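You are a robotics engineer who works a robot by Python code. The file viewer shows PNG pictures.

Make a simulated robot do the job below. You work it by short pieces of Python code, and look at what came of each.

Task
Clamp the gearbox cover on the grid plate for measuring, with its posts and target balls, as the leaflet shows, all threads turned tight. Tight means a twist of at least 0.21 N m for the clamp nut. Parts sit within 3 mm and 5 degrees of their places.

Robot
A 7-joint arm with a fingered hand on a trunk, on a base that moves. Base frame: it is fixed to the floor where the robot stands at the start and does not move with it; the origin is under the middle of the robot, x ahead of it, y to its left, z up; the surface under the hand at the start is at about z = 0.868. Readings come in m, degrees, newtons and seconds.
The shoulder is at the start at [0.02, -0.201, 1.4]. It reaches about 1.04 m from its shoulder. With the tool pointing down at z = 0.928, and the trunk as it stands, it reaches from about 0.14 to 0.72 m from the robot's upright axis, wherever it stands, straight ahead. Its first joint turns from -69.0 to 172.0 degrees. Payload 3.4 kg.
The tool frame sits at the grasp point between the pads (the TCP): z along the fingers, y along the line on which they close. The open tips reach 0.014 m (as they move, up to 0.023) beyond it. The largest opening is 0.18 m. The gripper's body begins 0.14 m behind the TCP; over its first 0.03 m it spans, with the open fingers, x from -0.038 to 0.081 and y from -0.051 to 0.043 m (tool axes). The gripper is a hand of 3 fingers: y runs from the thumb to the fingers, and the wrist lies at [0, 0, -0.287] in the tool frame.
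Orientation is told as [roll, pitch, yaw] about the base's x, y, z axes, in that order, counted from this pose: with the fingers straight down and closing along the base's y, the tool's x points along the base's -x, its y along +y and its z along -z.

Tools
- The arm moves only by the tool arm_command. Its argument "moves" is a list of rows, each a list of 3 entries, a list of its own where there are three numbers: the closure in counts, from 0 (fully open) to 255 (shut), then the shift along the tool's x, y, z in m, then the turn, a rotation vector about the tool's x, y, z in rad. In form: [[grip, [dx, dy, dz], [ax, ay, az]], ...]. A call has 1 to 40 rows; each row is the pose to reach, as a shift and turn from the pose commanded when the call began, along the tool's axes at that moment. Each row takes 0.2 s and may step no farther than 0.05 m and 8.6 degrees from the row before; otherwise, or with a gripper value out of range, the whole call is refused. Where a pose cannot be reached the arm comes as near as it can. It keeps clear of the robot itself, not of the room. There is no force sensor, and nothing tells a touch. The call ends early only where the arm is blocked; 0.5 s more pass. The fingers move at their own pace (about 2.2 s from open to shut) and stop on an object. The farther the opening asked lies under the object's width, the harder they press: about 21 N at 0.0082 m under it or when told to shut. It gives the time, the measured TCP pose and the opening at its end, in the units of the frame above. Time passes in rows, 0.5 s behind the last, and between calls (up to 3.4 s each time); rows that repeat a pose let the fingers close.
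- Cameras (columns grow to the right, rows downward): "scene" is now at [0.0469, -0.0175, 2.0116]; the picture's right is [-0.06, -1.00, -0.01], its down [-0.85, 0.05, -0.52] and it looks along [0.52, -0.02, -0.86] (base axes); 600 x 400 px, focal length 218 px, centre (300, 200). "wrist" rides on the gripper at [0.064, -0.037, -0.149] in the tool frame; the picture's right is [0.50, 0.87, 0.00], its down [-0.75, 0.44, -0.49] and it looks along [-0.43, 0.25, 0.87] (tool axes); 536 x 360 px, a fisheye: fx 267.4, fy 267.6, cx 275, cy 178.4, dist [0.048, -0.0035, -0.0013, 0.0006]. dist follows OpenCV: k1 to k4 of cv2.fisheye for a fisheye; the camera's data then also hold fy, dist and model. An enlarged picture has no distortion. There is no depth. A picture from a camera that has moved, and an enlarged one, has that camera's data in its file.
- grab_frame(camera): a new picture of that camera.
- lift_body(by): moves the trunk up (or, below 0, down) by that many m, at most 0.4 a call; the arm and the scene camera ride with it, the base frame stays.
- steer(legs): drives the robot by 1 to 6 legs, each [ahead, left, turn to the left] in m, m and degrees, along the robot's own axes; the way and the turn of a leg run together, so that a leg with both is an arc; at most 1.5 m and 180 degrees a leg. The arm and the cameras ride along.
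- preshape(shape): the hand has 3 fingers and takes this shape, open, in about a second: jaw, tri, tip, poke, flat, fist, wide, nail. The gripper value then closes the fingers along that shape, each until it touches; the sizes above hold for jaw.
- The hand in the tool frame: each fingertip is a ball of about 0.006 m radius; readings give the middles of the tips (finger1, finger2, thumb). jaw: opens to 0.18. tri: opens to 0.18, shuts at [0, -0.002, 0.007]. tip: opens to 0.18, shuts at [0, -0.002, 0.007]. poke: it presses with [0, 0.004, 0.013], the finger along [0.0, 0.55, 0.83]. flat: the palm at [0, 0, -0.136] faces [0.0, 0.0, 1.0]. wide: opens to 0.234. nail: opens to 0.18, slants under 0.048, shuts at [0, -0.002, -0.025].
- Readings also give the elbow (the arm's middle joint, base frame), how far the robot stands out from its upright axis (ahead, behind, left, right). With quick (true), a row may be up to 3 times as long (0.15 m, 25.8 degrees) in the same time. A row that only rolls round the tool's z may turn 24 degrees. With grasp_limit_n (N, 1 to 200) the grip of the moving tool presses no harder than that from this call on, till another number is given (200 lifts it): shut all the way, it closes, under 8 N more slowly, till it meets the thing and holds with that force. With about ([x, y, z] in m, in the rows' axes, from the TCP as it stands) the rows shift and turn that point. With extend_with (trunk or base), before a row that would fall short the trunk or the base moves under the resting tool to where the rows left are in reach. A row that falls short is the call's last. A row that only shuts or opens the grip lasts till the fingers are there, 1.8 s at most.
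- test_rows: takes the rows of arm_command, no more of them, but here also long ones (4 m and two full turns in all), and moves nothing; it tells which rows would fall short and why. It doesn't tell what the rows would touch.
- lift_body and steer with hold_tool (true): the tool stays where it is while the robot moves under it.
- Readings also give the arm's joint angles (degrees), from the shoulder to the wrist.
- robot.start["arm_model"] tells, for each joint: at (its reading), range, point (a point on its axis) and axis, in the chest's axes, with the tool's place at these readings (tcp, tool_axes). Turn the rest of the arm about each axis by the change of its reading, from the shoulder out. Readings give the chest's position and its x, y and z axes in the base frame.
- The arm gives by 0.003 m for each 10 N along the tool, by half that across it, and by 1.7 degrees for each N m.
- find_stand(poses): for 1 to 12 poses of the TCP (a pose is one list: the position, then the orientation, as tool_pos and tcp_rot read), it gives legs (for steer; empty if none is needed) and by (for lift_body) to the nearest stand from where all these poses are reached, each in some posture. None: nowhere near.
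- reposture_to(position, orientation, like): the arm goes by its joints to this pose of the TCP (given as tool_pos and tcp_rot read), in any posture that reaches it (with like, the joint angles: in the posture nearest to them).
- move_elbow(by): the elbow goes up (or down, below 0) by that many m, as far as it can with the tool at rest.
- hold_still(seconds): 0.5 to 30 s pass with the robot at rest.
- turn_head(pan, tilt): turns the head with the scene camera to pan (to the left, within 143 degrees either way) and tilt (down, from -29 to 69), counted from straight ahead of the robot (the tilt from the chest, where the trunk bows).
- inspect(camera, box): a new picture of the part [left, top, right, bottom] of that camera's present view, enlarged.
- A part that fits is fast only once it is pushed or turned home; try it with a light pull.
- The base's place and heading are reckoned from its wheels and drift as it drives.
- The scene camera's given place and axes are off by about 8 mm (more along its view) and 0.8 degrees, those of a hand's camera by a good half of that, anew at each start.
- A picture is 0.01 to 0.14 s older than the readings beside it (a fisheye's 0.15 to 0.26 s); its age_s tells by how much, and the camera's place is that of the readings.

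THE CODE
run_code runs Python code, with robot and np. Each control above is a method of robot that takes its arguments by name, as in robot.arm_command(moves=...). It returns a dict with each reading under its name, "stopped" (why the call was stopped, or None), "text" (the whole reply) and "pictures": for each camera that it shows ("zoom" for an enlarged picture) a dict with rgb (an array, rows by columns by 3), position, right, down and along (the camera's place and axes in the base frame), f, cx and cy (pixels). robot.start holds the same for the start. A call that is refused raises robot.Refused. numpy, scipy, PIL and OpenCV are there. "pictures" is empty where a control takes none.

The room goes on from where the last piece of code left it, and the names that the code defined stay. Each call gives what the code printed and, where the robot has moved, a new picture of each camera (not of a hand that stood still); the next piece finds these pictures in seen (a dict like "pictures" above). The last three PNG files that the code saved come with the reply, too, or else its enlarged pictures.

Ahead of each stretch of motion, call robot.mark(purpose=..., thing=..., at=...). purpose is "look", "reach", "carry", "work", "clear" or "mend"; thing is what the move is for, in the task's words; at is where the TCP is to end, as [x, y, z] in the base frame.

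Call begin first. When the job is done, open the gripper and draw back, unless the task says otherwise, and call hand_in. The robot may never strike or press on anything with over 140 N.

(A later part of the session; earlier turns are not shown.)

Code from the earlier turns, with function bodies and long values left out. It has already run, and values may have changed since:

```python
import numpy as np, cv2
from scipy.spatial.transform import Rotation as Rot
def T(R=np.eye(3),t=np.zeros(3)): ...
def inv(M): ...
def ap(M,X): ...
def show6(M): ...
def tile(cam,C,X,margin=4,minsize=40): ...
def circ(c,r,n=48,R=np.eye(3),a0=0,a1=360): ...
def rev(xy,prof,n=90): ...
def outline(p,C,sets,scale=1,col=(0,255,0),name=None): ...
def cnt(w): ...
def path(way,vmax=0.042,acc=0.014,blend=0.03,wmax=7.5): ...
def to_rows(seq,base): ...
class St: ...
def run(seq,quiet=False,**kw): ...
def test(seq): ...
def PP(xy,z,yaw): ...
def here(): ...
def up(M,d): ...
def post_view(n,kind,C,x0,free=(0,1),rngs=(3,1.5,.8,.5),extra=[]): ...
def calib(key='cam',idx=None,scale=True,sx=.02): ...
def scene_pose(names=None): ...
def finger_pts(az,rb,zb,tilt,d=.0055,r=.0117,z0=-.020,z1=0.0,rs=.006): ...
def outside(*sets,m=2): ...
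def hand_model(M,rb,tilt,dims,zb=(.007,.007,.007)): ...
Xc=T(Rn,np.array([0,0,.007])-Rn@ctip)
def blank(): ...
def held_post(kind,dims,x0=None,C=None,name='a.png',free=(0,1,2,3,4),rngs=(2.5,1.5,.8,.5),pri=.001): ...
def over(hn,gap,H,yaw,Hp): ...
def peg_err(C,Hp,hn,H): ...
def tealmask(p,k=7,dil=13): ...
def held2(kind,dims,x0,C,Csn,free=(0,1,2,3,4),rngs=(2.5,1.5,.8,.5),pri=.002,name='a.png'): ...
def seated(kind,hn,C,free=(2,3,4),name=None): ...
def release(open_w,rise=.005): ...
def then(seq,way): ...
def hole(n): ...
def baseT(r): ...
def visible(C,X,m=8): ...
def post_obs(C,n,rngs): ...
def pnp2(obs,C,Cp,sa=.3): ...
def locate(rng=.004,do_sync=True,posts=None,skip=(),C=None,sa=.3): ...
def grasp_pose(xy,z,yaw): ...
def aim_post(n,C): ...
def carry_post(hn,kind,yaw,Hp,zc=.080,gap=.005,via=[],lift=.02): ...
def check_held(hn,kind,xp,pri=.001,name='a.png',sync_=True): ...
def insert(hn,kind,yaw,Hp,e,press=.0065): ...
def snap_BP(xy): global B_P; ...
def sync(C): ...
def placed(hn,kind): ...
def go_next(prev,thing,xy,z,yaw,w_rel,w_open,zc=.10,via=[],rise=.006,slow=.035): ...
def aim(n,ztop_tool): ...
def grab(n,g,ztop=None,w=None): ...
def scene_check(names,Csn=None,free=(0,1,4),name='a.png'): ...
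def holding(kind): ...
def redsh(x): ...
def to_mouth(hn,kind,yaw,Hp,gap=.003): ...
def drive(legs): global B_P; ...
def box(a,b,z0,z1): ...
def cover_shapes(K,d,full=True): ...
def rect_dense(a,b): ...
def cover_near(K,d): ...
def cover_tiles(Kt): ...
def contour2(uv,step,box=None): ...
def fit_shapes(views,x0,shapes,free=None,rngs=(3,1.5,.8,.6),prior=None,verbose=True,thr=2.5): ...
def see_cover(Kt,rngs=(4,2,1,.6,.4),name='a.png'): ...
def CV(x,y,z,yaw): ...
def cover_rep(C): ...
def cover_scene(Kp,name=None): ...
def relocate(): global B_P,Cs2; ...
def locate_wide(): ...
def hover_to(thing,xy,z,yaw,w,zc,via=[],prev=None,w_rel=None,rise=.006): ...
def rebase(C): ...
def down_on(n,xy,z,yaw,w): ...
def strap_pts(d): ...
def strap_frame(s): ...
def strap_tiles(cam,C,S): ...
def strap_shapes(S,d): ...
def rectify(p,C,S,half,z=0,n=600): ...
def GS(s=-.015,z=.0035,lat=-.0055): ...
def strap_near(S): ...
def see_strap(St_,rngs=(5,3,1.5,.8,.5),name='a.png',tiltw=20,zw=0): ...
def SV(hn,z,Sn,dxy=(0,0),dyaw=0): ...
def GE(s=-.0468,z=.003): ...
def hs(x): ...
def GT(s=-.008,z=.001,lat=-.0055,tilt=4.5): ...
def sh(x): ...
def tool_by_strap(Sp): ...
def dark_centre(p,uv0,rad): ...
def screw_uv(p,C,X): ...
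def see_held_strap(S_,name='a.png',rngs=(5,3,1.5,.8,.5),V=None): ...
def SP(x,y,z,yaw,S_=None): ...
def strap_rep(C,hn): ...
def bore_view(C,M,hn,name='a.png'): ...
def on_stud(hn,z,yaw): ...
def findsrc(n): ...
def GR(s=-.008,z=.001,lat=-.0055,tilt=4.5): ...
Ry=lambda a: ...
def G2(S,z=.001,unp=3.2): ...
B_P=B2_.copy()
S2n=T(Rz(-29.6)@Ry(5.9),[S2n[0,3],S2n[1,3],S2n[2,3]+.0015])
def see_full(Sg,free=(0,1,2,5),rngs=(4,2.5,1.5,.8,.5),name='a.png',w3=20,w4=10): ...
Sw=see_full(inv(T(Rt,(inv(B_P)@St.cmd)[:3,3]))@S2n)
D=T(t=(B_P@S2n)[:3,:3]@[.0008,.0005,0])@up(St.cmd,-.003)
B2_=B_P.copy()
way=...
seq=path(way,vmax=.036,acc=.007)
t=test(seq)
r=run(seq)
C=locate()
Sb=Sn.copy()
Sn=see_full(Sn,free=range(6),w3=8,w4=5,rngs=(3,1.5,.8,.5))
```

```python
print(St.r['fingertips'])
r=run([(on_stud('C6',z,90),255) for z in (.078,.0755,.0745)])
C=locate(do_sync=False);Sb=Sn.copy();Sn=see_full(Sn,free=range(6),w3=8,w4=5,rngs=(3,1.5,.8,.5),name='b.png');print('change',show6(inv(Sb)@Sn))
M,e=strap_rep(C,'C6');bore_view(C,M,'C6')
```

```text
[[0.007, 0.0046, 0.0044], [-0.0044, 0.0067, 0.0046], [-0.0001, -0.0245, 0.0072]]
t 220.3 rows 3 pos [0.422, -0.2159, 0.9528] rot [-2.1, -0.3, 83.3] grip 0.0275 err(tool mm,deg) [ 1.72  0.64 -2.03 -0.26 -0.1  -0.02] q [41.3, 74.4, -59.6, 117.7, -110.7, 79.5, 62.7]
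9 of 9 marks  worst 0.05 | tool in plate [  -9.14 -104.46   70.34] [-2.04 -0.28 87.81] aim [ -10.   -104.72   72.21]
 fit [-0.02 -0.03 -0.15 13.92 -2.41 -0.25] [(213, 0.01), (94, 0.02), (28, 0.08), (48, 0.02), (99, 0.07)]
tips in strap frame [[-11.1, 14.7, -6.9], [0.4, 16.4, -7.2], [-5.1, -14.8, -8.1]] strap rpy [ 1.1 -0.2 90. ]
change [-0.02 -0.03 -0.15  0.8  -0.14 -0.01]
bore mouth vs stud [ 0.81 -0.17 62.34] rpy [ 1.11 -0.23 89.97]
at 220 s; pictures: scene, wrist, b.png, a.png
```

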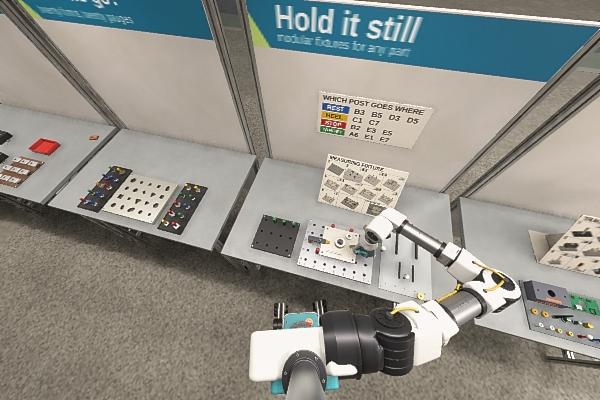

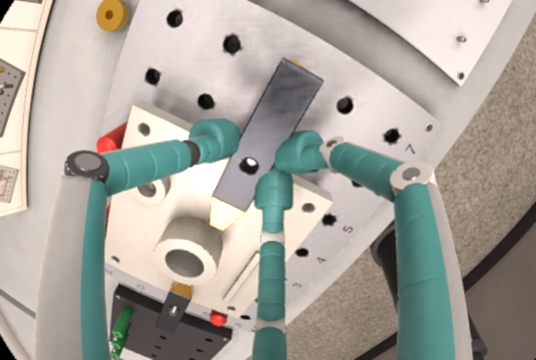

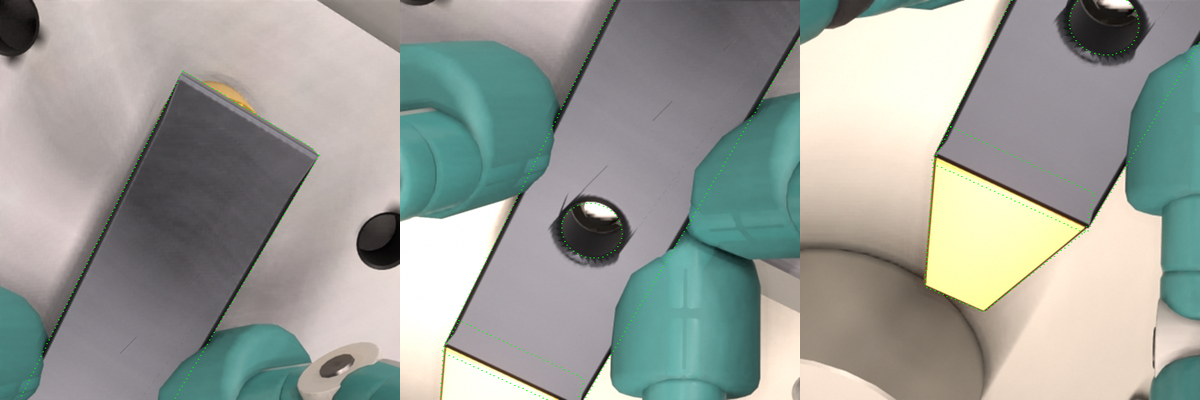

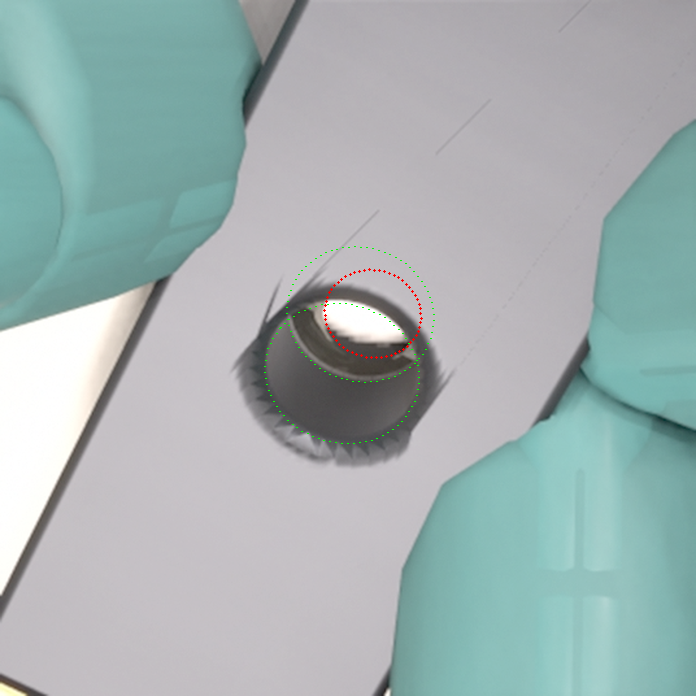

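```python
B_P=B_P@T(t=[-.0007,.0002,0])
r=run([(on_stud('C6',z,90),255) for z in (.0735,.071,.068,.0645,.061,.0575,.055,.0535)])
C=locate(do_sync=False);Sb=Sn.copy();Sq=see_full(Sn,free=range(6),w3=8,w4=5,rngs=(3,1.5,.8,.5));print('change',show6(inv(Sb)@Sq))
Sn=Sq;M,e=strap_rep(C,'C6');Sn=Sb
```

```text
t 222.0 rows 8 pos [0.421, -0.2163, 0.9357] rot [-3.0, -0.3, 83.4] grip 0.0277 err(tool mm,deg) [ 2.42  0.64 -5.93 -0.16 -0.21 -0.1 ] q [39.7, 73.8, -60.4, 117.3, -113.3, 77.4, 63.4]
9 of 9 marks  worst 0.03 | tool in plate [  -9.4  -104.39   52.21] [-3.   -0.27 87.8 ] aim [  -9.99 -104.71   51.23]
 fit [-0.11  0.14  0.18 -5.98 -6.04  0.09] [(214, 0.01), (94, 0.02), (28, 0.05), (48, 0.03), (99, 0.05)]
tips in strap frame [[-11.0, 14.6, -7.0], [0.5, 16.3, -7.3], [-4.3, -14.9, -7.0]] strap rpy [-0.2 -0.6 90.1]
change [-0.11  0.14  0.18 -0.34 -0.35  0.  ]
bore mouth vs stud [ 0.6  -0.16 44.54] rpy [-0.19 -0.53 89.96]
at 222 s; pictures: scene, wrist, a.png
```

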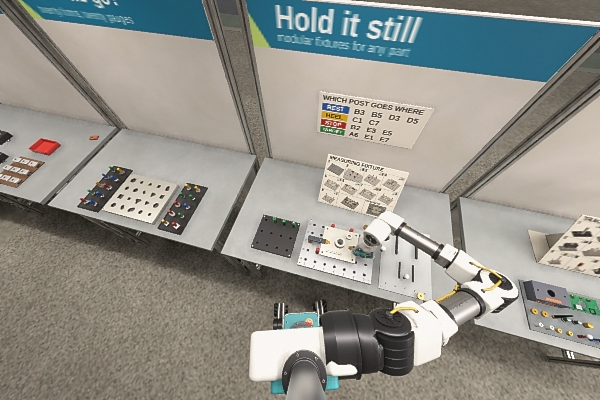

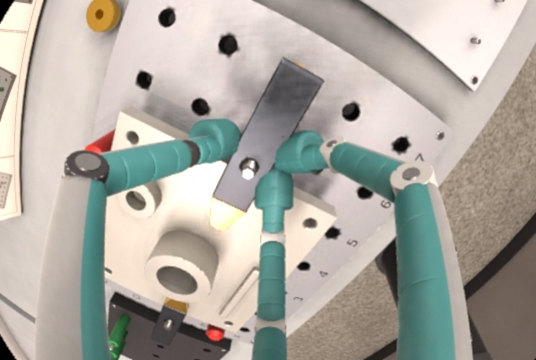

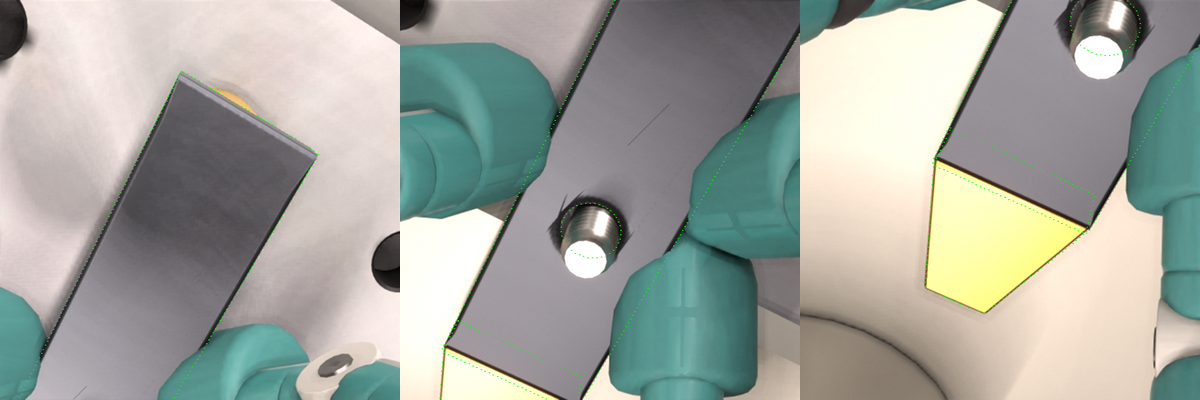

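```python
N1=np.array([.1642,-.1326])
s=[(up(St.cmd,.0015),255),(up(St.cmd,.0015),cnt(.053))];M0_=s[-1][0]
dz=PP([0,0],.10,0)[2,3]-M0_[2,3]
robot.mark(purpose='clear',thing='clamp strap',at=up(M0_,dz)[:3,3].tolist())
snap_BP(N1)
seq=then(s,[(up(M0_,.018),cnt(.053),.015,0),(up(M0_,dz),cnt(.053),None,.02),(grasp_pose(N1,.09,190),cnt(.041),None,.03),(grasp_pose(N1,.024,210),cnt(.041),.025)])
t=test(seq);assert 'every row' in t['text']
run(seq[:2],quiet=True)
robot.mark(purpose='reach',thing='clamp nut',at=grasp_pose(N1,-.006,210)[:3,3].tolist())
r=run(seq[2:]);print(r['fingertips'])
C=locate()
def nut_sh(x):  # x,y,r,z0,z1
    return [(rev(x[:2],[(x[2],x[3]),(x[2],x[4]-.0005),(x[2]-.0005,x[4])],72),'yellow')]
X=rev(N1,[(.018,-.022),(.018,-.005)],12);p=tealmask(tile('wrist',C,X))
x=fit_shapes([(p,C)],[*N1,.0145,-.0183,-.0083],nut_sh,free=[0,1,2],rngs=(3,1.5,.8,.5))
outline(p,C,nut_sh(x)+[circ([x[0],x[1],x[4]],.004,40)],name='a.png',scale=1.3)
```

```text
24 rows: every row is in reach
fingertips at the last pose, as now bent (base frame): [[0.602, -0.26, 0.9], [0.592, -0.265, 0.9], [0.582, -0.235, 0.898]]
t 228.8 rows 22 pos [0.5918, -0.2571, 0.9031] rot [-0.2, -0.3, -154.6] grip 0.041 err(tool mm,deg) [-2.54 -0.2  -0.51  0.2  -0.3   0.05] q [51.6, 60.1, -64.4, 78.5, -106.4, 78.3, -85.3]
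[[0.0233, 0.0141, 0.0067], [-0.0235, 0.0145, 0.0073], [0.0001, -0.0274, 0.0069]]
5 of 5 marks ['D7', 'E7', 'E4', 'E5', 'C7'] worst 0.06 | tool in plate [ 162.72 -133.54   21.05] [  -0.13   -0.38 -150.18] aim was off by [-1.32 -0.61 -2.95]
 fit [ 164.21 -132.78   14.75  -18.3    -8.3 ] [(170, 0.07)]
at 229 s; pictures: scene, wrist, a.png
```

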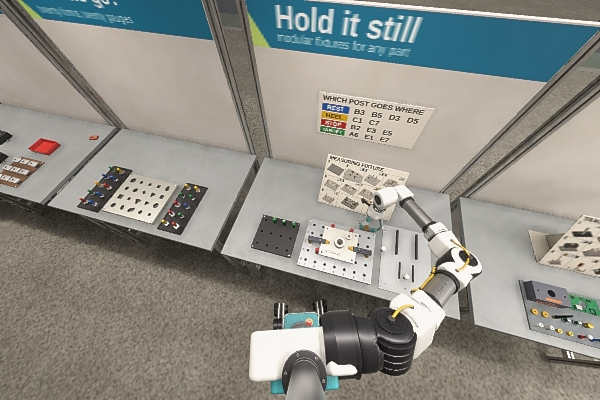

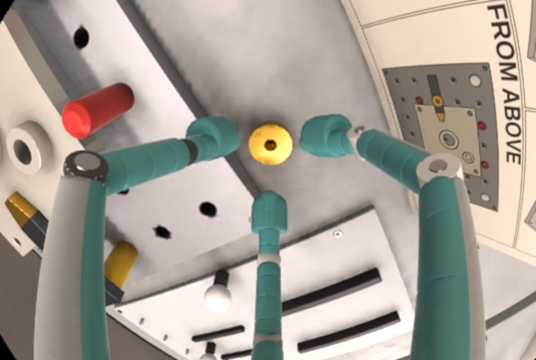

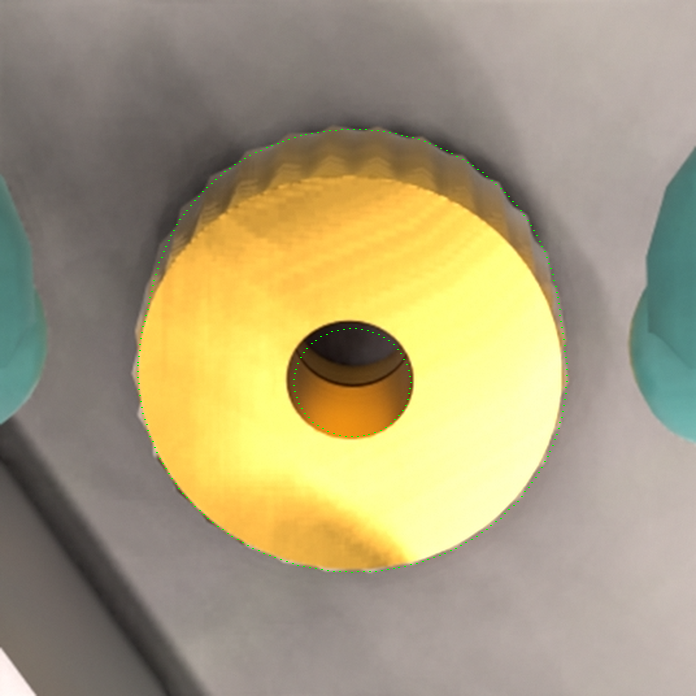

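```python
N1=x[:2].copy()
G=grasp_pose(N1,-.0062,210)
r=run([(up(G,d),cnt(.041)) for d in (.021,.012,.005,.001,0)]);print(r['fingertips'])
C=locate(do_sync=False)
RN=.01465
def nut_pose(x): return T(Rot.from_rotvec([x[3],x[4],0]).as_matrix(),x[:3])
def see_nut(x0,free=(0,1,2),name='a.png',rngs=(3,1.5,.8,.5),pri=.002):
    "the nut in the tool frame: top centre and tilts; its z runs down, like the tool's"
    x0=np.array(x0,float)
    body=rev([0,0],[(RN,.010),(RN,.0005),(RN-.0003,0)],72);ho=circ([0,0,0],.00435,48)
    p=tealmask(tile('wrist',Xc,ap(nut_pose(x0),rev([0,0],[(.018,-.003),(.018,.013)],12))),7,19)
    sh=lambda x:[(ap(nut_pose(x),body),'col'),(ap(nut_pose(x),ho),'col')]
    x=fit_shapes([(p,Xc)],x0,sh,free=free,rngs=rngs,prior=lambda z:[(z[2]-x0[2])/pri*.5])
    print('nut top in tool',(x[:3]*1e3).round(2),'tilt',np.degrees(x[3:]).round(2))
    if name: outline(p,Xc,sh(x),scale=1.1,name=name)
    St.pn=p
    return x
Mt=C@inv(Xc) if C is not None else inv(B_P)@St.cmd
xn=see_nut([*ap(inv(Mt),[*N1,-.0083]),0,0])
```

```text
t 230.1 rows 5 pos [0.5943, -0.2566, 0.8756] rot [-0.2, -0.3, -154.7] grip 0.041 err(tool mm,deg) [-1.43  0.13 -0.26  0.2  -0.3   0.15] q [50.0, 58.4, -65.0, 75.5, -107.1, 75.6, -86.4]
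[[0.0233, 0.0141, 0.0067], [-0.0235, 0.0145, 0.0073], [0.0001, -0.0274, 0.0069]]
3 of 3 marks ['D7', 'E7', 'E4'] worst 0.04 | tool in plate [ 164.91 -133.47   -6.64] [   0.02   -0.23 -150.1 ] aim [ 164.05 -133.1    -6.2 ]
 fit [ 0.24 -1.45  0.4   0.    0.  ] [(183, 0.07), (52, 0.03)]
nut top in tool [ 0.24 -1.45  0.4 ] tilt [0. 0.]
at 230 s; pictures: scene, wrist, a.png
```

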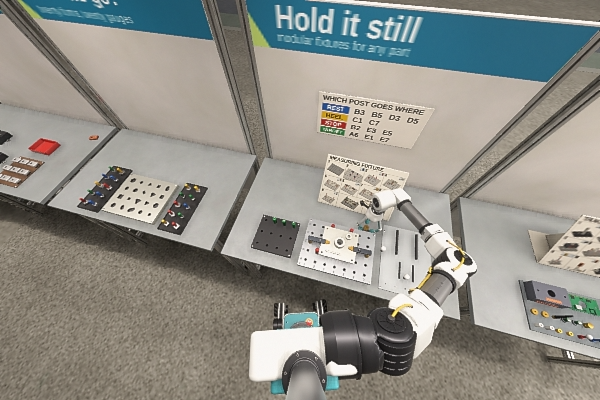

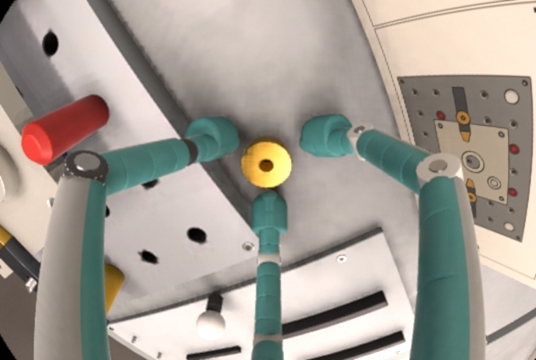

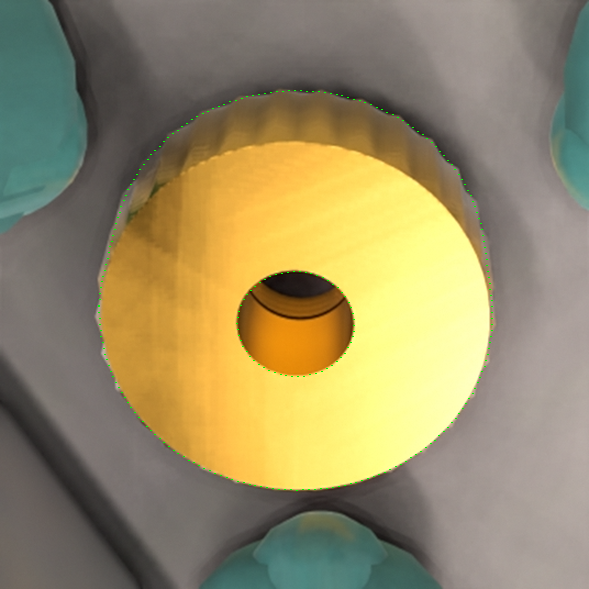

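```python
G=St.cmd@T(t=[0,-.001,0])
r=run([(G,cnt(.041)),(G,255)]);print(r['fingertips'])
xn=see_nut([.0003,0,xn[2],0,0],free=range(5),name='b.png',pri=.001)
robot.mark(purpose='carry',thing='clamp nut',at=PP(hole('C6'),.072,310)[:3,3].tolist())
r=run([(up(G,d),255) for d in (.003,.009,.018,.028)]);print(r['fingertips'])
xn=see_nut(xn,free=range(5),pri=.001)
```

```text
t 231.5 rows 2 pos [0.5933, -0.2555, 0.8771] rot [-0.2, -0.3, -154.7] grip 0.0254 err(tool mm,deg) [-1.86 -0.29 -1.76  0.2  -0.3   0.15] q [50.1, 58.4, -65.0, 75.7, -107.1, 75.7, -86.2]
[[0.0156, 0.0112, 0.0067], [-0.0143, 0.0094, 0.0066], [-0.0001, -0.0162, 0.0063]]
 fit [  1.7    1.25  -0.07   2.77 -10.9 ] [(106, 0.04), (52, 0.01)]
nut top in tool [ 1.7   1.25 -0.07] tilt [ 0.16 -0.62]
t 232.9 rows 4 pos [0.5938, -0.2562, 0.9032] rot [-0.2, -0.3, -154.7] grip 0.0253 err(tool mm,deg) [-1.71  0.56  0.14  0.2  -0.3   0.15] q [51.8, 59.9, -64.3, 78.3, -106.4, 78.4, -85.4]
[[0.0169, 0.0113, 0.008], [-0.0134, 0.0098, 0.007], [-0.0001, -0.0162, 0.0063]]
 fit [  2.15   1.5   -0.43  17.17 -20.67] [(103, 0.05), (52, 0.02)]
nut top in tool [ 2.15  1.5  -0.43] tilt [ 0.98 -1.18]
at 233 s; pictures: scene, wrist, b.png, a.png
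```

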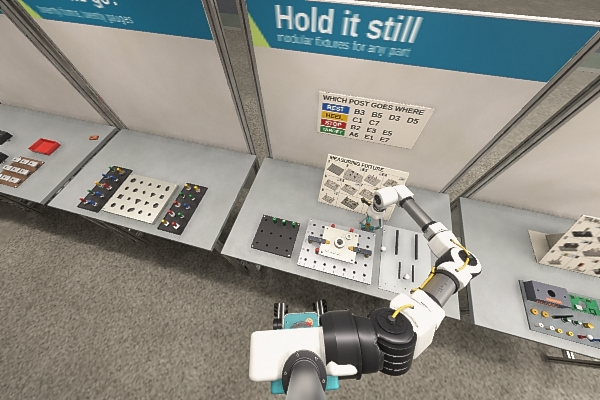

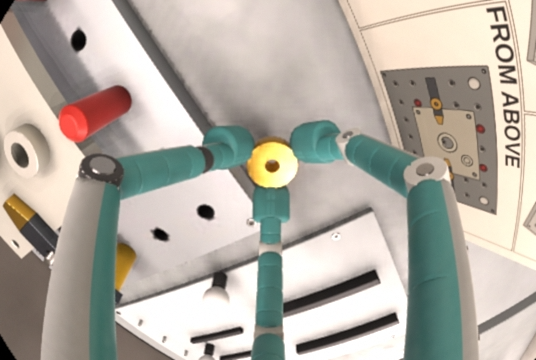

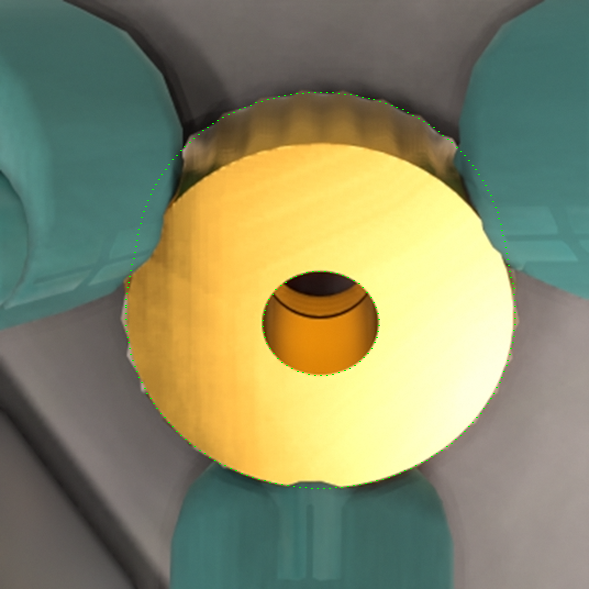

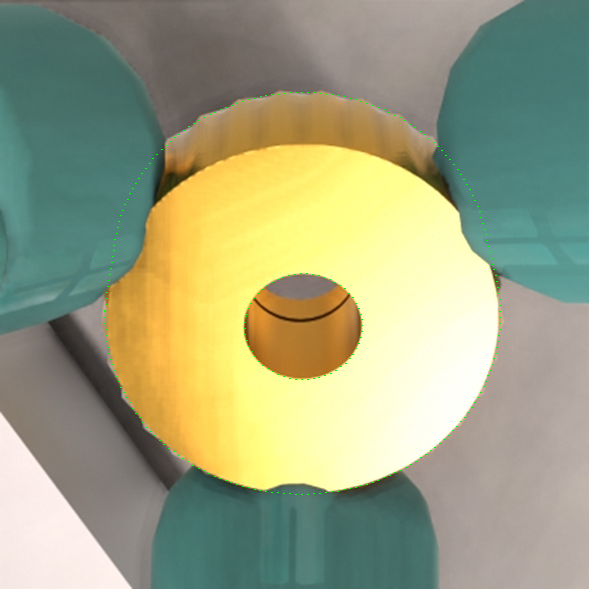

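```python
def NP(hn,z,yaw,c=None):
    c=xn[:3] if c is None else c
    return PP(hole(hn),z,yaw)@T(t=-np.array(c))
B_n1=B_P.copy();snap_BP(hole('C6')[:2]);print(show6(inv(B_n1)@B_P))
M1=NP('C6',.10,240);M1[:2,3]=St.cmd[:2,3]
way=[here(),(M1,255,None,.04),(NP('C6',.10,308),255,None,.012),(NP('C6',.082,312),255,.010)]
seq=path(way,vmax=.038,acc=.010)
t=test(seq);assert 'every row' in t['text']
r=run(seq);print(r['fingertips']);print([l for l in r['text'].split('\n') if 'allow' in l])
C=locate();xn=see_nut(xn,free=range(5),pri=.001)
def nut_rep(C,hn):
    M=C@inv(Xc)@nut_pose(xn);e=ap(M,[0,0,.0132])-hole(hn);print('nut mouth vs stud',(e*1e3).round(2),'top',((M[:3,3]-hole(hn))*1e3).round(2),'tilt',np.degrees(M[:2,2]).round(2));return M,e
M,e=nut_rep(C,'C6')
```

```text
[-1.32 -0.61 -2.95  0.    0.    0.  ]
19 rows: every row is in reach
fingertips at the last pose, as now bent (base frame): [[0.43, -0.195, 0.955], [0.449, -0.22, 0.955], [0.42, -0.224, 0.956]]
t 237.2 rows 19 pos [0.4321, -0.2161, 0.9629] rot [-0.4, 0.0, -52.5] grip 0.0253 err(tool mm,deg) [-1.7  -2.92 -2.74  0.4  -0.   -0.05] q [51.1, 73.7, -68.3, 114.3, -106.2, 80.3, -163.3]
[[0.0169, 0.0081, 0.0069], [-0.0141, 0.0089, 0.0057], [0.0007, -0.0183, 0.0071]]
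["joints allow a turn about the tool's z of: [340.0, 0.0]"]
7 of 7 marks ['A7', 'B7', 'B6', 'D1', 'E1', 'D7', 'E6'] worst 0.05 | tool in plate [   1.94 -105.11   79.25] [ -0.36   0.13 -48.09] aim was off by [ 1.62 -2.51 -2.32]
 fit [  2.27   0.77  -0.45   2.86 -12.34] [(99, 0.07), (52, 0.02)]
nut top in tool [ 2.27  0.77 -0.45] tilt [ 0.16 -0.71]
nut mouth vs stud [ 1.   -3.08 66.5 ] top [ 1.  -2.9 79.7] tilt [-0.   -0.78]
at 237 s; pictures: scene, wrist, a.png
```

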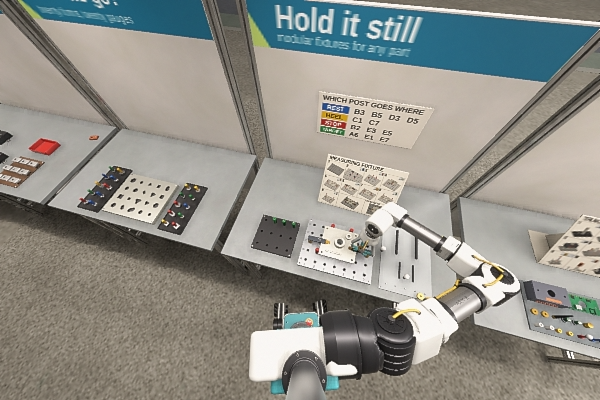

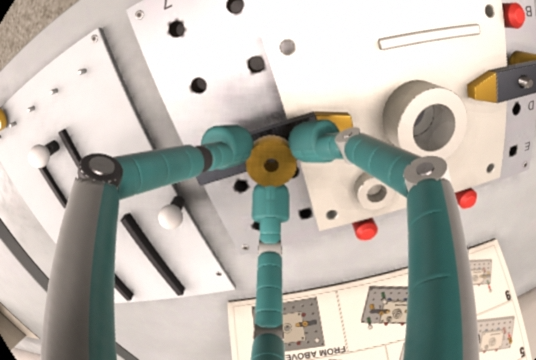

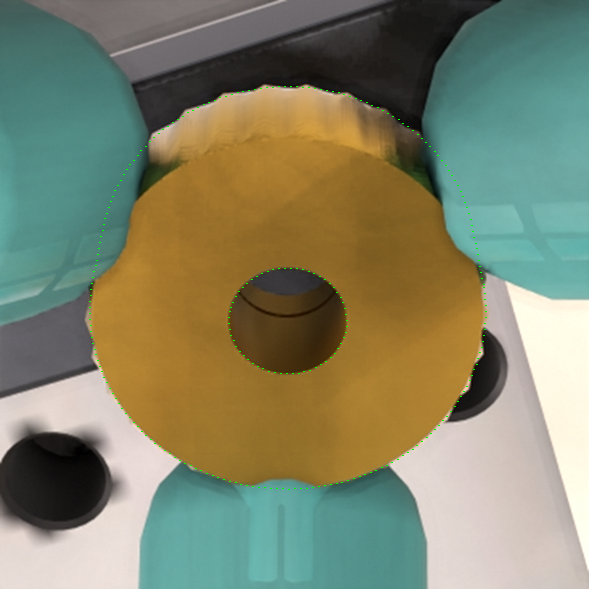

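```python
r=run([(NP('C6',.0785,312),255),(NP('C6',.0775,312),255)]);print(r['fingertips'])
C=locate(do_sync=False);xn=see_nut(xn,free=range(5),pri=.001);M,e=nut_rep(C,'C6')
```

```text
t 238.0 rows 2 pos [0.4318, -0.2112, 0.9591] rot [-0.4, 0.1, -52.5] grip 0.0253 err(tool mm,deg) [-0.45 -1.39 -1.14  0.4   0.1  -0.05] q [50.9, 73.3, -68.5, 114.3, -106.6, 80.2, -162.9]
[[0.0169, 0.0081, 0.0069], [-0.0141, 0.0089, 0.0057], [0.0007, -0.0183, 0.0071]]
8 of 8 marks  worst 0.06 | tool in plate [   1.04 -102.47   77.16] [ -0.36   0.12 -48.06] aim [   0.95 -102.2    77.05]
 fit [  2.39  -0.13  -0.4  -21.29 -12.15] [(101, 0.07), (53, 0.01)]
nut top in tool [ 2.39 -0.13 -0.4 ] tilt [-1.22 -0.7 ]
nut mouth vs stud [-0.42 -0.74 64.37] top [-0.65 -0.78 77.57] tilt [1.02 0.14]
at 238 s; pictures: scene, wrist, a.png
```

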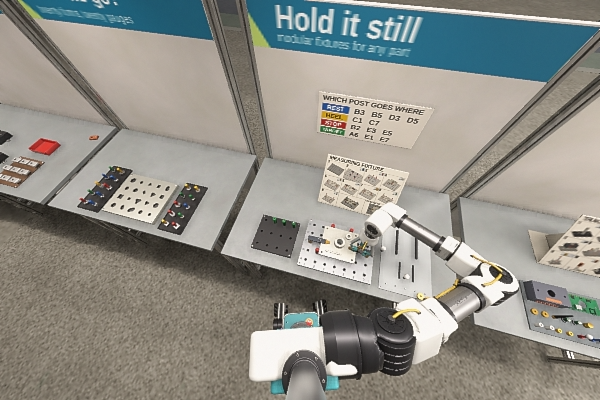

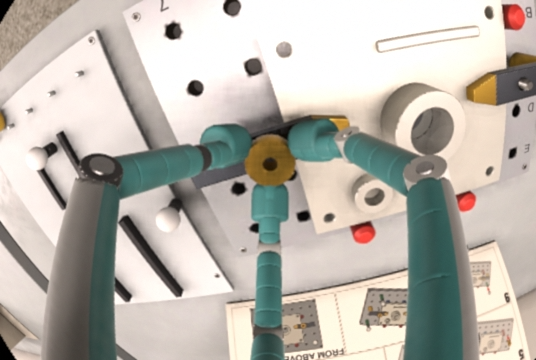

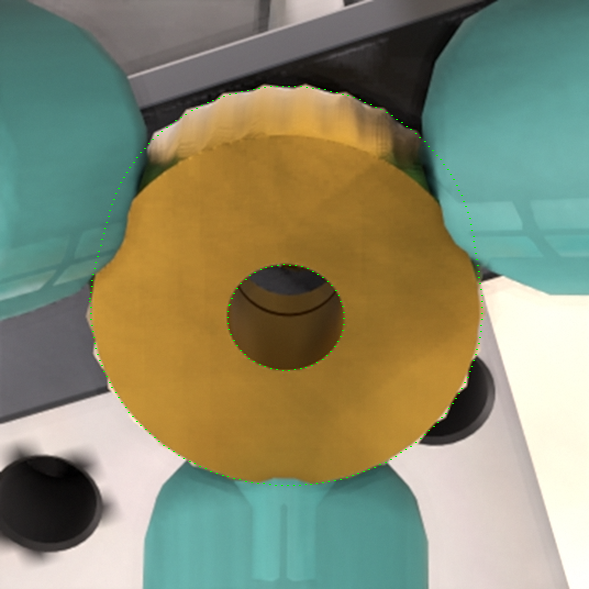

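```python
xa=xn[:3]+[0,-.0003,0]
r=run([(NP('C6',z,312,xa),255) for z in (.0755,.073,.071,.0695)]);print(r['fingertips'])
C=locate(do_sync=False);xn=see_nut(xn,free=range(5),pri=.001);M,e=nut_rep(C,'C6')
```

```text
t 239.3 rows 4 pos [0.4328, -0.2109, 0.956] rot [-0.4, 0.1, -52.6] grip 0.0268 err(tool mm,deg) [-0.71 -1.61 -5.99  0.4   0.1   0.05] q [50.6, 72.7, -68.6, 113.6, -107.0, 79.8, -163.0]
[[0.0164, 0.0086, 0.0056], [-0.014, 0.0073, 0.0065], [0.0007, -0.0183, 0.0071]]
9 of 9 marks  worst 0.02 | tool in plate [   1.81 -101.14   71.49] [ -0.32   0.07 -48.06] aim [   1.92 -101.49   69.1 ]
 fit [  2.18  -0.71  -1.59 -18.1  -12.95] [(97, 0.08), (52, 0.01)]
nut top in tool [ 2.18 -0.71 -1.59] tilt [-1.04 -0.74]
nut mouth vs stud [ 0.06  0.01 59.89] top [-0.16  0.02 73.09] tilt [ 0.99 -0.02]
at 239 s; pictures: scene, wrist, a.png
```

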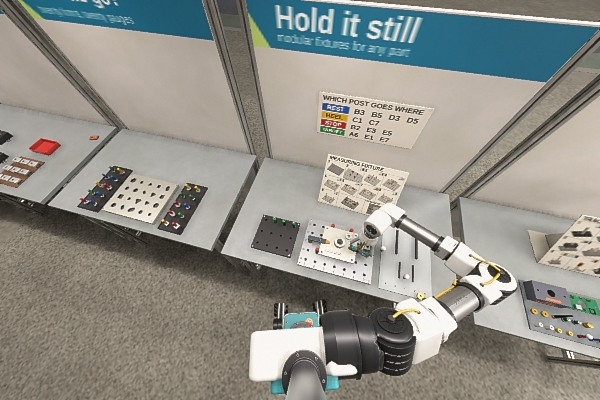

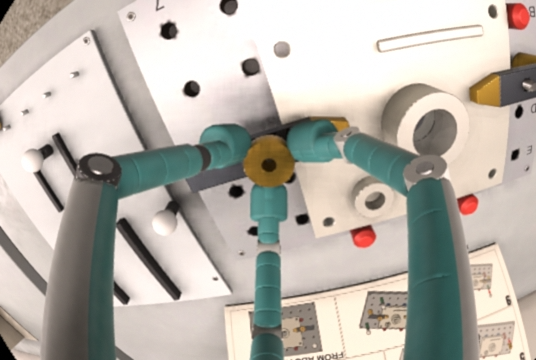

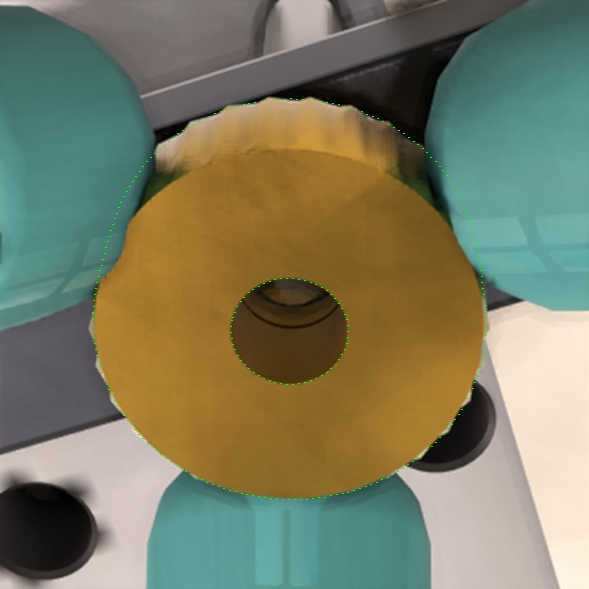

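```python
NV=[dict(yaw=312,p=St.pn,x=xn.copy(),C=C,r=St.r)]
cN=np.array([xn[0],xn[1],0])
def turn_seq(hn,y0,y1,z0,z1,c,step=8.3,g=255):
    n=int(np.ceil(abs(y1-y0)/step))+1;w=np.ones(n);w[0]=w[-1]=.5;u=np.cumsum(w)/w.sum()
    return [(NP(hn,z0+(z1-z0)*a,y0+(y1-y0)*a,c),g) for a in u]
zc0=(inv(B_P)@St.cmd)[2,3];print(zc0)
for st in (15,23):
    try: test(turn_seq('C6',312,-15,zc0,zc0,cN,step=st)) 
    except Exception as ex_: print(st,ex_)
robot.mark(purpose='work',thing='clamp nut',at=NP('C6',zc0,192,cN)[:3,3].tolist())
r=run(turn_seq('C6',312,192,zc0+.0005,zc0+.0005,cN));print(r['fingertips'])
C=locate(do_sync=False);xn=see_nut(xn,free=range(5),pri=.001);M,e=nut_rep(C,'C6');NV.append(dict(yaw=192,p=St.pn,x=xn.copy(),C=C,r=St.r))
```

```text
0.06909882844326343
23 rows: would fall short: row 13, 14, 15, 16, 17, 18, 19, 20, 21, 22, 23 (row 13: joint 3, 7 at its end (1 is at the shoulder); short by 0.002 m and 158.0 degrees; another posture of the arm reaches the last pose; with extend_with the robot looks for a place from which the rows are in reach)
fingertips at the last pose, as now bent (base frame): [[0.421, -0.196, 0.946], [0.449, -0.207, 0.946], [0.427, -0.226, 0.945]]
16 rows: would fall short: row 9, 10, 11, 12, 13, 14, 15, 16 (row 9: joint 3, 7 at its end (1 is at the shoulder); short by 0.002 m and 158.0 degrees; another posture of the arm reaches the last pose; with extend_with the robot looks for a place from which the rows are in reach)
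fingertips at the last pose, as now bent (base frame): [[0.421, -0.196, 0.946], [0.449, -0.207, 0.946], [0.427, -0.226, 0.945]]
t 243.1 rows 16 pos [0.4303, -0.2112, 0.9543] rot [-0.1, 0.2, -172.3] grip 0.0267 err(tool mm,deg) [ 0.19  2.54 -3.79  0.1   0.2  -0.25] q [46.6, 72.8, -64.0, 114.7, -107.9, 80.7, -43.0]
[[0.017, 0.0087, 0.0064], [-0.0142, 0.0088, 0.0053], [-0.0003, -0.0171, 0.006]]
7 of 7 marks ['A1', 'A6', 'A7', 'D6', 'D7', 'E6', 'E7'] worst 0.04 | tool in plate [  -2.26 -100.3    71.2 ] [  -0.11    0.03 -167.78] aim [  -1.99 -101.15   69.6 ]
 fit [  2.43   0.08  -1.53  -4.27 -16.59] [(98, 0.08), (52, 0.01)]
nut top in tool [ 2.43  0.08 -1.53] tilt [-0.24 -0.95]
nut mouth vs stud [-0.07  0.06 59.53] top [ 0.13  0.13 72.73] tilt [-0.87 -0.32]
at 243 s; pictures: scene, wrist, a.png
```

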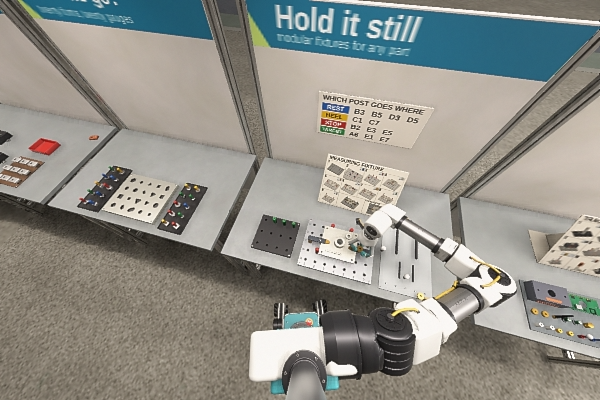

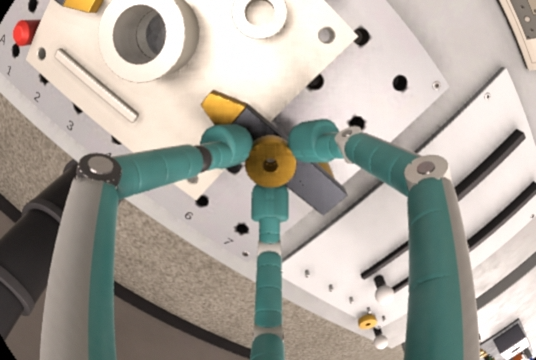

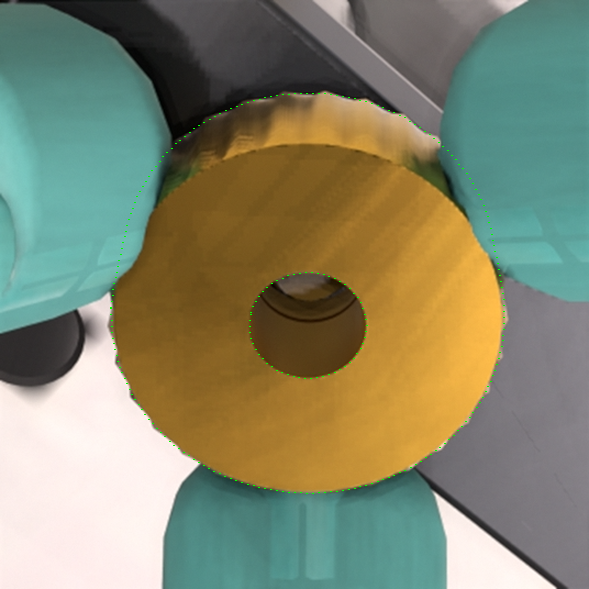

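```python
print(findsrc('to_rows'))
_to_rows=to_rows
def to_rows(seq,base):
    rows=_to_rows(seq,base);prev=np.zeros(3)
    for rw in rows:
        v=np.array(rw[2]);a=np.linalg.norm(v)
        if a>1e-6:
            c=[v*(1+k*2*np.pi/a) for k in(-1,0,1)];v=min(c,key=lambda u:np.linalg.norm(u-prev))
        rw[2]=[float(q) for q in v];prev=v
    return rows
cN=np.array([2.3e-3,-.3e-3,0])
seq=turn_seq('C6',192,-16,zc0+.0005,zc0,cN,step=16)
t=test(seq);assert 'every row' in t['text']
robot.mark(purpose='work',thing='clamp nut',at=seq[-1][0][:3,3].tolist())
try: r=run(seq)
except robot.Refused as ex_:
    print('refused',ex_);r=run(turn_seq('C6',192,-16,zc0+.0005,zc0,cN))
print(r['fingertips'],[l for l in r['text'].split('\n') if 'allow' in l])
C=locate(do_sync=False);xn=see_nut(xn,free=range(5),pri=.001);M,e=nut_rep(C,'C6');NV.append(dict(yaw=-16,p=St.pn,x=xn.copy(),C=C,r=St.r))
```

```text
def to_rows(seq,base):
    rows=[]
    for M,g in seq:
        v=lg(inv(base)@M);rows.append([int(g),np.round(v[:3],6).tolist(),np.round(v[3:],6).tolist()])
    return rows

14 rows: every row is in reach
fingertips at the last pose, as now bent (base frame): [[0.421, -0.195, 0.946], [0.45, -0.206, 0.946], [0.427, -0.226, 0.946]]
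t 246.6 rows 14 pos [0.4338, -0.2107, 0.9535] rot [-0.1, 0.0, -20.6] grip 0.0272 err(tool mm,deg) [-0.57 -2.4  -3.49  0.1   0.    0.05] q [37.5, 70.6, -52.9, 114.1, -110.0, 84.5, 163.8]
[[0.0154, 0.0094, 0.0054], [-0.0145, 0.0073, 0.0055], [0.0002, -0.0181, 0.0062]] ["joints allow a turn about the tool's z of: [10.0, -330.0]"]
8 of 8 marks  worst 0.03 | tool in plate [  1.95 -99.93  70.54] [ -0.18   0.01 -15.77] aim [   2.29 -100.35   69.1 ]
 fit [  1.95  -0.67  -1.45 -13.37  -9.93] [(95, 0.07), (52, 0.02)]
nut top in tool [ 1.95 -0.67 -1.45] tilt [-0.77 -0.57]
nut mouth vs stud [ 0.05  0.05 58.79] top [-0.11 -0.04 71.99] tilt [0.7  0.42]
at 247 s; pictures: scene, wrist, a.png
```

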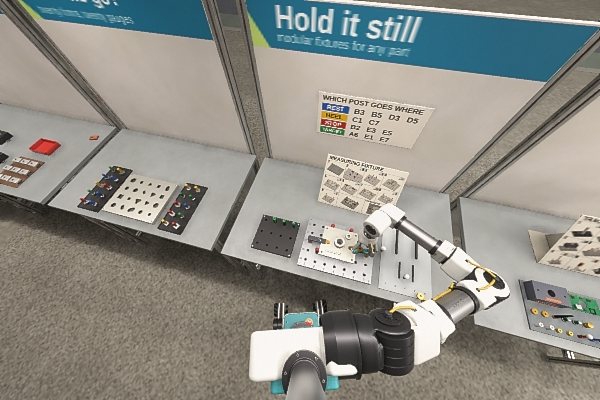

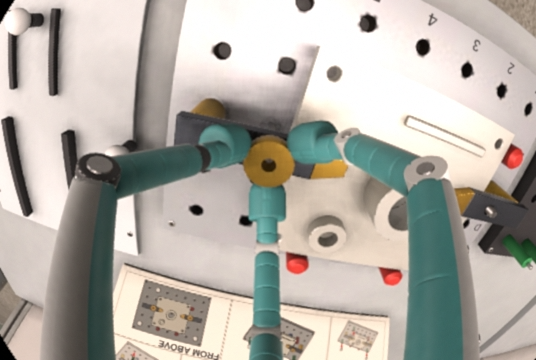

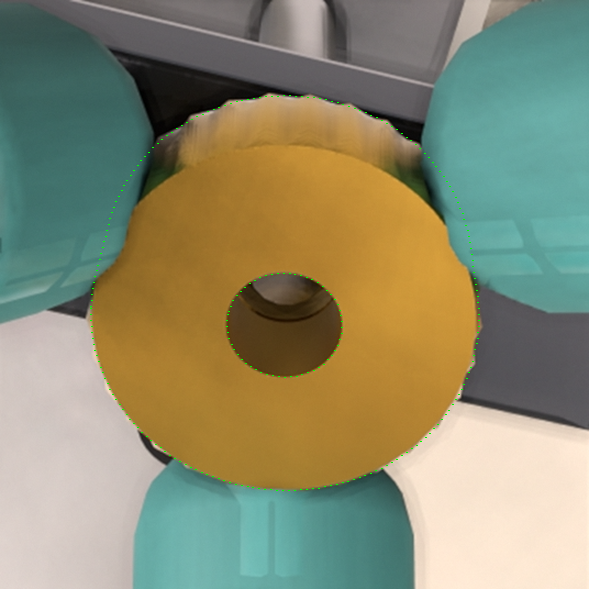

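```python
cN=np.array([.001,0,0])
def stroke(hn,ynow,ztop,y0=312,y1=-16,step=20,look=True):
    "let go, wind back, grip, turn clockwise; ztop is the nut's top at the start"
    znow=(inv(B_P)@St.cmd)[2,3];zg=ztop+.0007;go=cnt(.041)
    back=turn_seq(hn,ynow,y0,max(znow,zg-.001),zg,cN,step=23,g=go)
    fwd=turn_seq(hn,y0,y1,zg,zg-.00125*(y0-y1)/360,cN,step=step)
    t=test(back);assert 'every row' in t['text']
    robot.mark(purpose='work',thing='clamp nut',at=fwd[-1][0][:3,3].tolist())
    r=run([(St.cmd,go)]+back+[(back[-1][0],255)])
    if r['stopped']: return
    print(r['fingertips'])
    if look:
        global xn
        C=locate(do_sync=False);xn=see_nut([.001,0,.0007,0,0],free=range(5),pri=.002,name='b.png');nut_rep(C,hn);NV.append(dict(yaw=y0,p=St.pn,x=xn.copy(),C=C,r=St.r))
        assert -.0025<xn[2]<.0035
    t=test(fwd);assert 'every row' in t['text']
    r=run(fwd);print(r['fingertips'])
    C=locate(do_sync=False);xn=see_nut(xn,free=range(5),pri=.002);M,e=nut_rep(C,hn);NV.append(dict(yaw=y1,p=St.pn,x=xn.copy(),C=C,r=St.r))
    return M
M=stroke('C6',-16,.0720)
```

```text
16 rows: every row is in reach
fingertips at the last pose, as now bent (base frame): [[0.429, -0.192, 0.949], [0.446, -0.218, 0.949], [0.417, -0.221, 0.949]]
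Traceback (most recent call last):
  File "code141", line 20, in <module>
    M=stroke('C6',-16,.0720)
  File "code141", line 9, in stroke
    r=run([(St.cmd,go)]+back+[(back[-1][0],255)])
Refused: row 2 steps farther than a row can; nothing moved
at 247 s; pictures: scene, wrist
```

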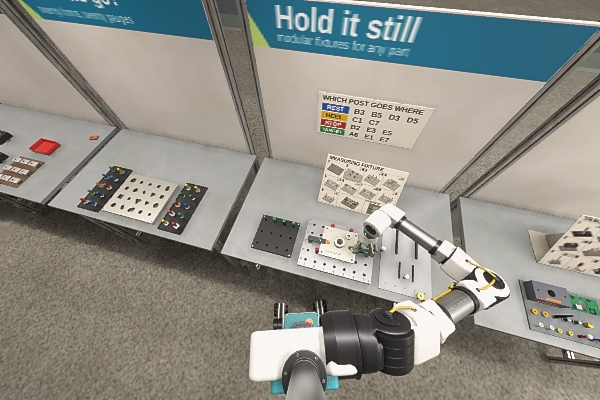

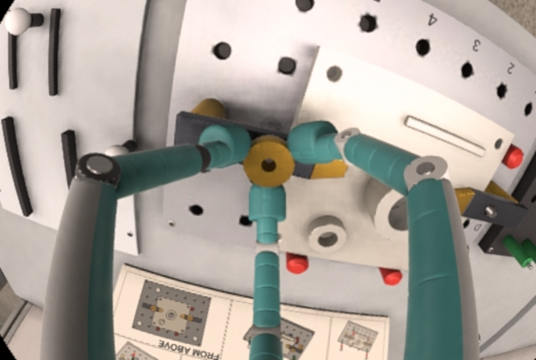

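```python
def blend_from(seq,M0,Mref):
    d=M0[:3,3]-Mref[:3,3];n=len(seq)
    return [(T(t=d*(1-(i+1)/n))@M,g) for i,(M,g) in enumerate(seq)]
def stroke(hn,ynow,ztop,y0=312,y1=-16,step=20,look=True):
    "let go, wind back, grip, turn clockwise; ztop is the nut's top at the start"
    global xn
    zg=ztop+.0007;go=cnt(.041)
    back=blend_from(turn_seq(hn,ynow,y0,zg,zg,cN,step=23,g=go),St.cmd,NP(hn,zg,ynow,cN))
    fwd=turn_seq(hn,y0,y1,zg,zg-.00125*(y0-y1)/360,cN,step=step)
    t=test(back);assert 'every row' in t['text']
    robot.mark(purpose='work',thing='clamp nut',at=fwd[-1][0][:3,3].tolist())
    r=run([(St.cmd,go)]+back+[(back[-1][0],255)])
    if r['stopped']: return
    print(r['fingertips'])
    if look:
        C=locate(do_sync=False);xn=see_nut([.001,0,.0007,0,0],free=range(5),pri=.002,name='b.png');nut_rep(C,hn);NV.append(dict(yaw=y0,p=St.pn,x=xn.copy(),C=C,r=St.r))
        assert -.0025<xn[2]<.0035
    t=test(fwd);assert 'every row' in t['text']
    r=run(fwd);print(r['fingertips'])
    C=locate(do_sync=False);xn=see_nut(xn,free=range(5),pri=.002);M,e=nut_rep(C,hn);NV.append(dict(yaw=y1,p=St.pn,x=xn.copy(),C=C,r=St.r))
    return M
M=stroke('C6',-16,.0720)
```

```text
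16 rows: every row is in reach
fingertips at the last pose, as now bent (base frame): [[0.429, -0.192, 0.949], [0.446, -0.218, 0.949], [0.417, -0.221, 0.949]]
t 252.5 rows 18 pos [0.4333, -0.2102, 0.9539] rot [0.0, 0.0, -52.6] grip 0.0287 err(tool mm,deg) [-1.84 -0.36 -0.29  0.    0.    0.05] q [51.5, 73.0, -69.7, 114.2, -107.0, 79.3, -162.4]
[[0.0148, 0.0099, 0.0061], [-0.0157, 0.0082, 0.0059], [0.0003, -0.0196, 0.0061]]
9 of 9 marks  worst 0.07 | tool in plate [  1.21 -99.76  71.07] [ -0.     0.08 -48.1 ] aim [   0.67 -100.74   72.7 ]
 fit [  0.74  -1.2   -0.95 -12.68 -11.78] [(107, 0.09), (52, 0.01)]
nut top in tool [ 0.74 -1.2  -0.95] tilt [-0.73 -0.68]
nut mouth vs stud [ 0.05 -0.01 58.82] top [-0.17 -0.02 72.02] tilt [0.93 0.04]
18 rows: every row is in reach
fingertips at the last pose, as now bent (base frame): [[0.421, -0.195, 0.947], [0.449, -0.207, 0.948], [0.425, -0.227, 0.948]]
t 256.7 rows 18 pos [0.4327, -0.2096, 0.9545] rot [0.1, 0.0, -21.0] grip 0.0289 err(tool mm,deg) [-0.45 -1.46 -2.03 -0.1  -0.    0.45] q [38.3, 70.9, -54.2, 114.3, -110.0, 83.7, 164.6]
[[0.0149, 0.0091, 0.0058], [-0.0136, 0.0084, 0.0059], [0.0003, -0.0196, 0.0061]]
10 of 10 marks  worst 0.3 | tool in plate [  1.72 -99.14  69.87] [ -0.19   0.21 -15.57] aim [   0.96 -100.28   71.56]
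 fit [  1.35  -1.26  -0.96 -10.1  -14.75] [(97, 0.07), (52, 0.02)]
nut top in tool [ 1.35 -1.26 -0.96] tilt [-0.58 -0.85]
nut mouth vs stud [ 0.25  0.06 57.64] top [ 0.09  0.01 70.84] tilt [0.71 0.2 ]
at 257 s; pictures: scene, wrist, b.png, a.png
```

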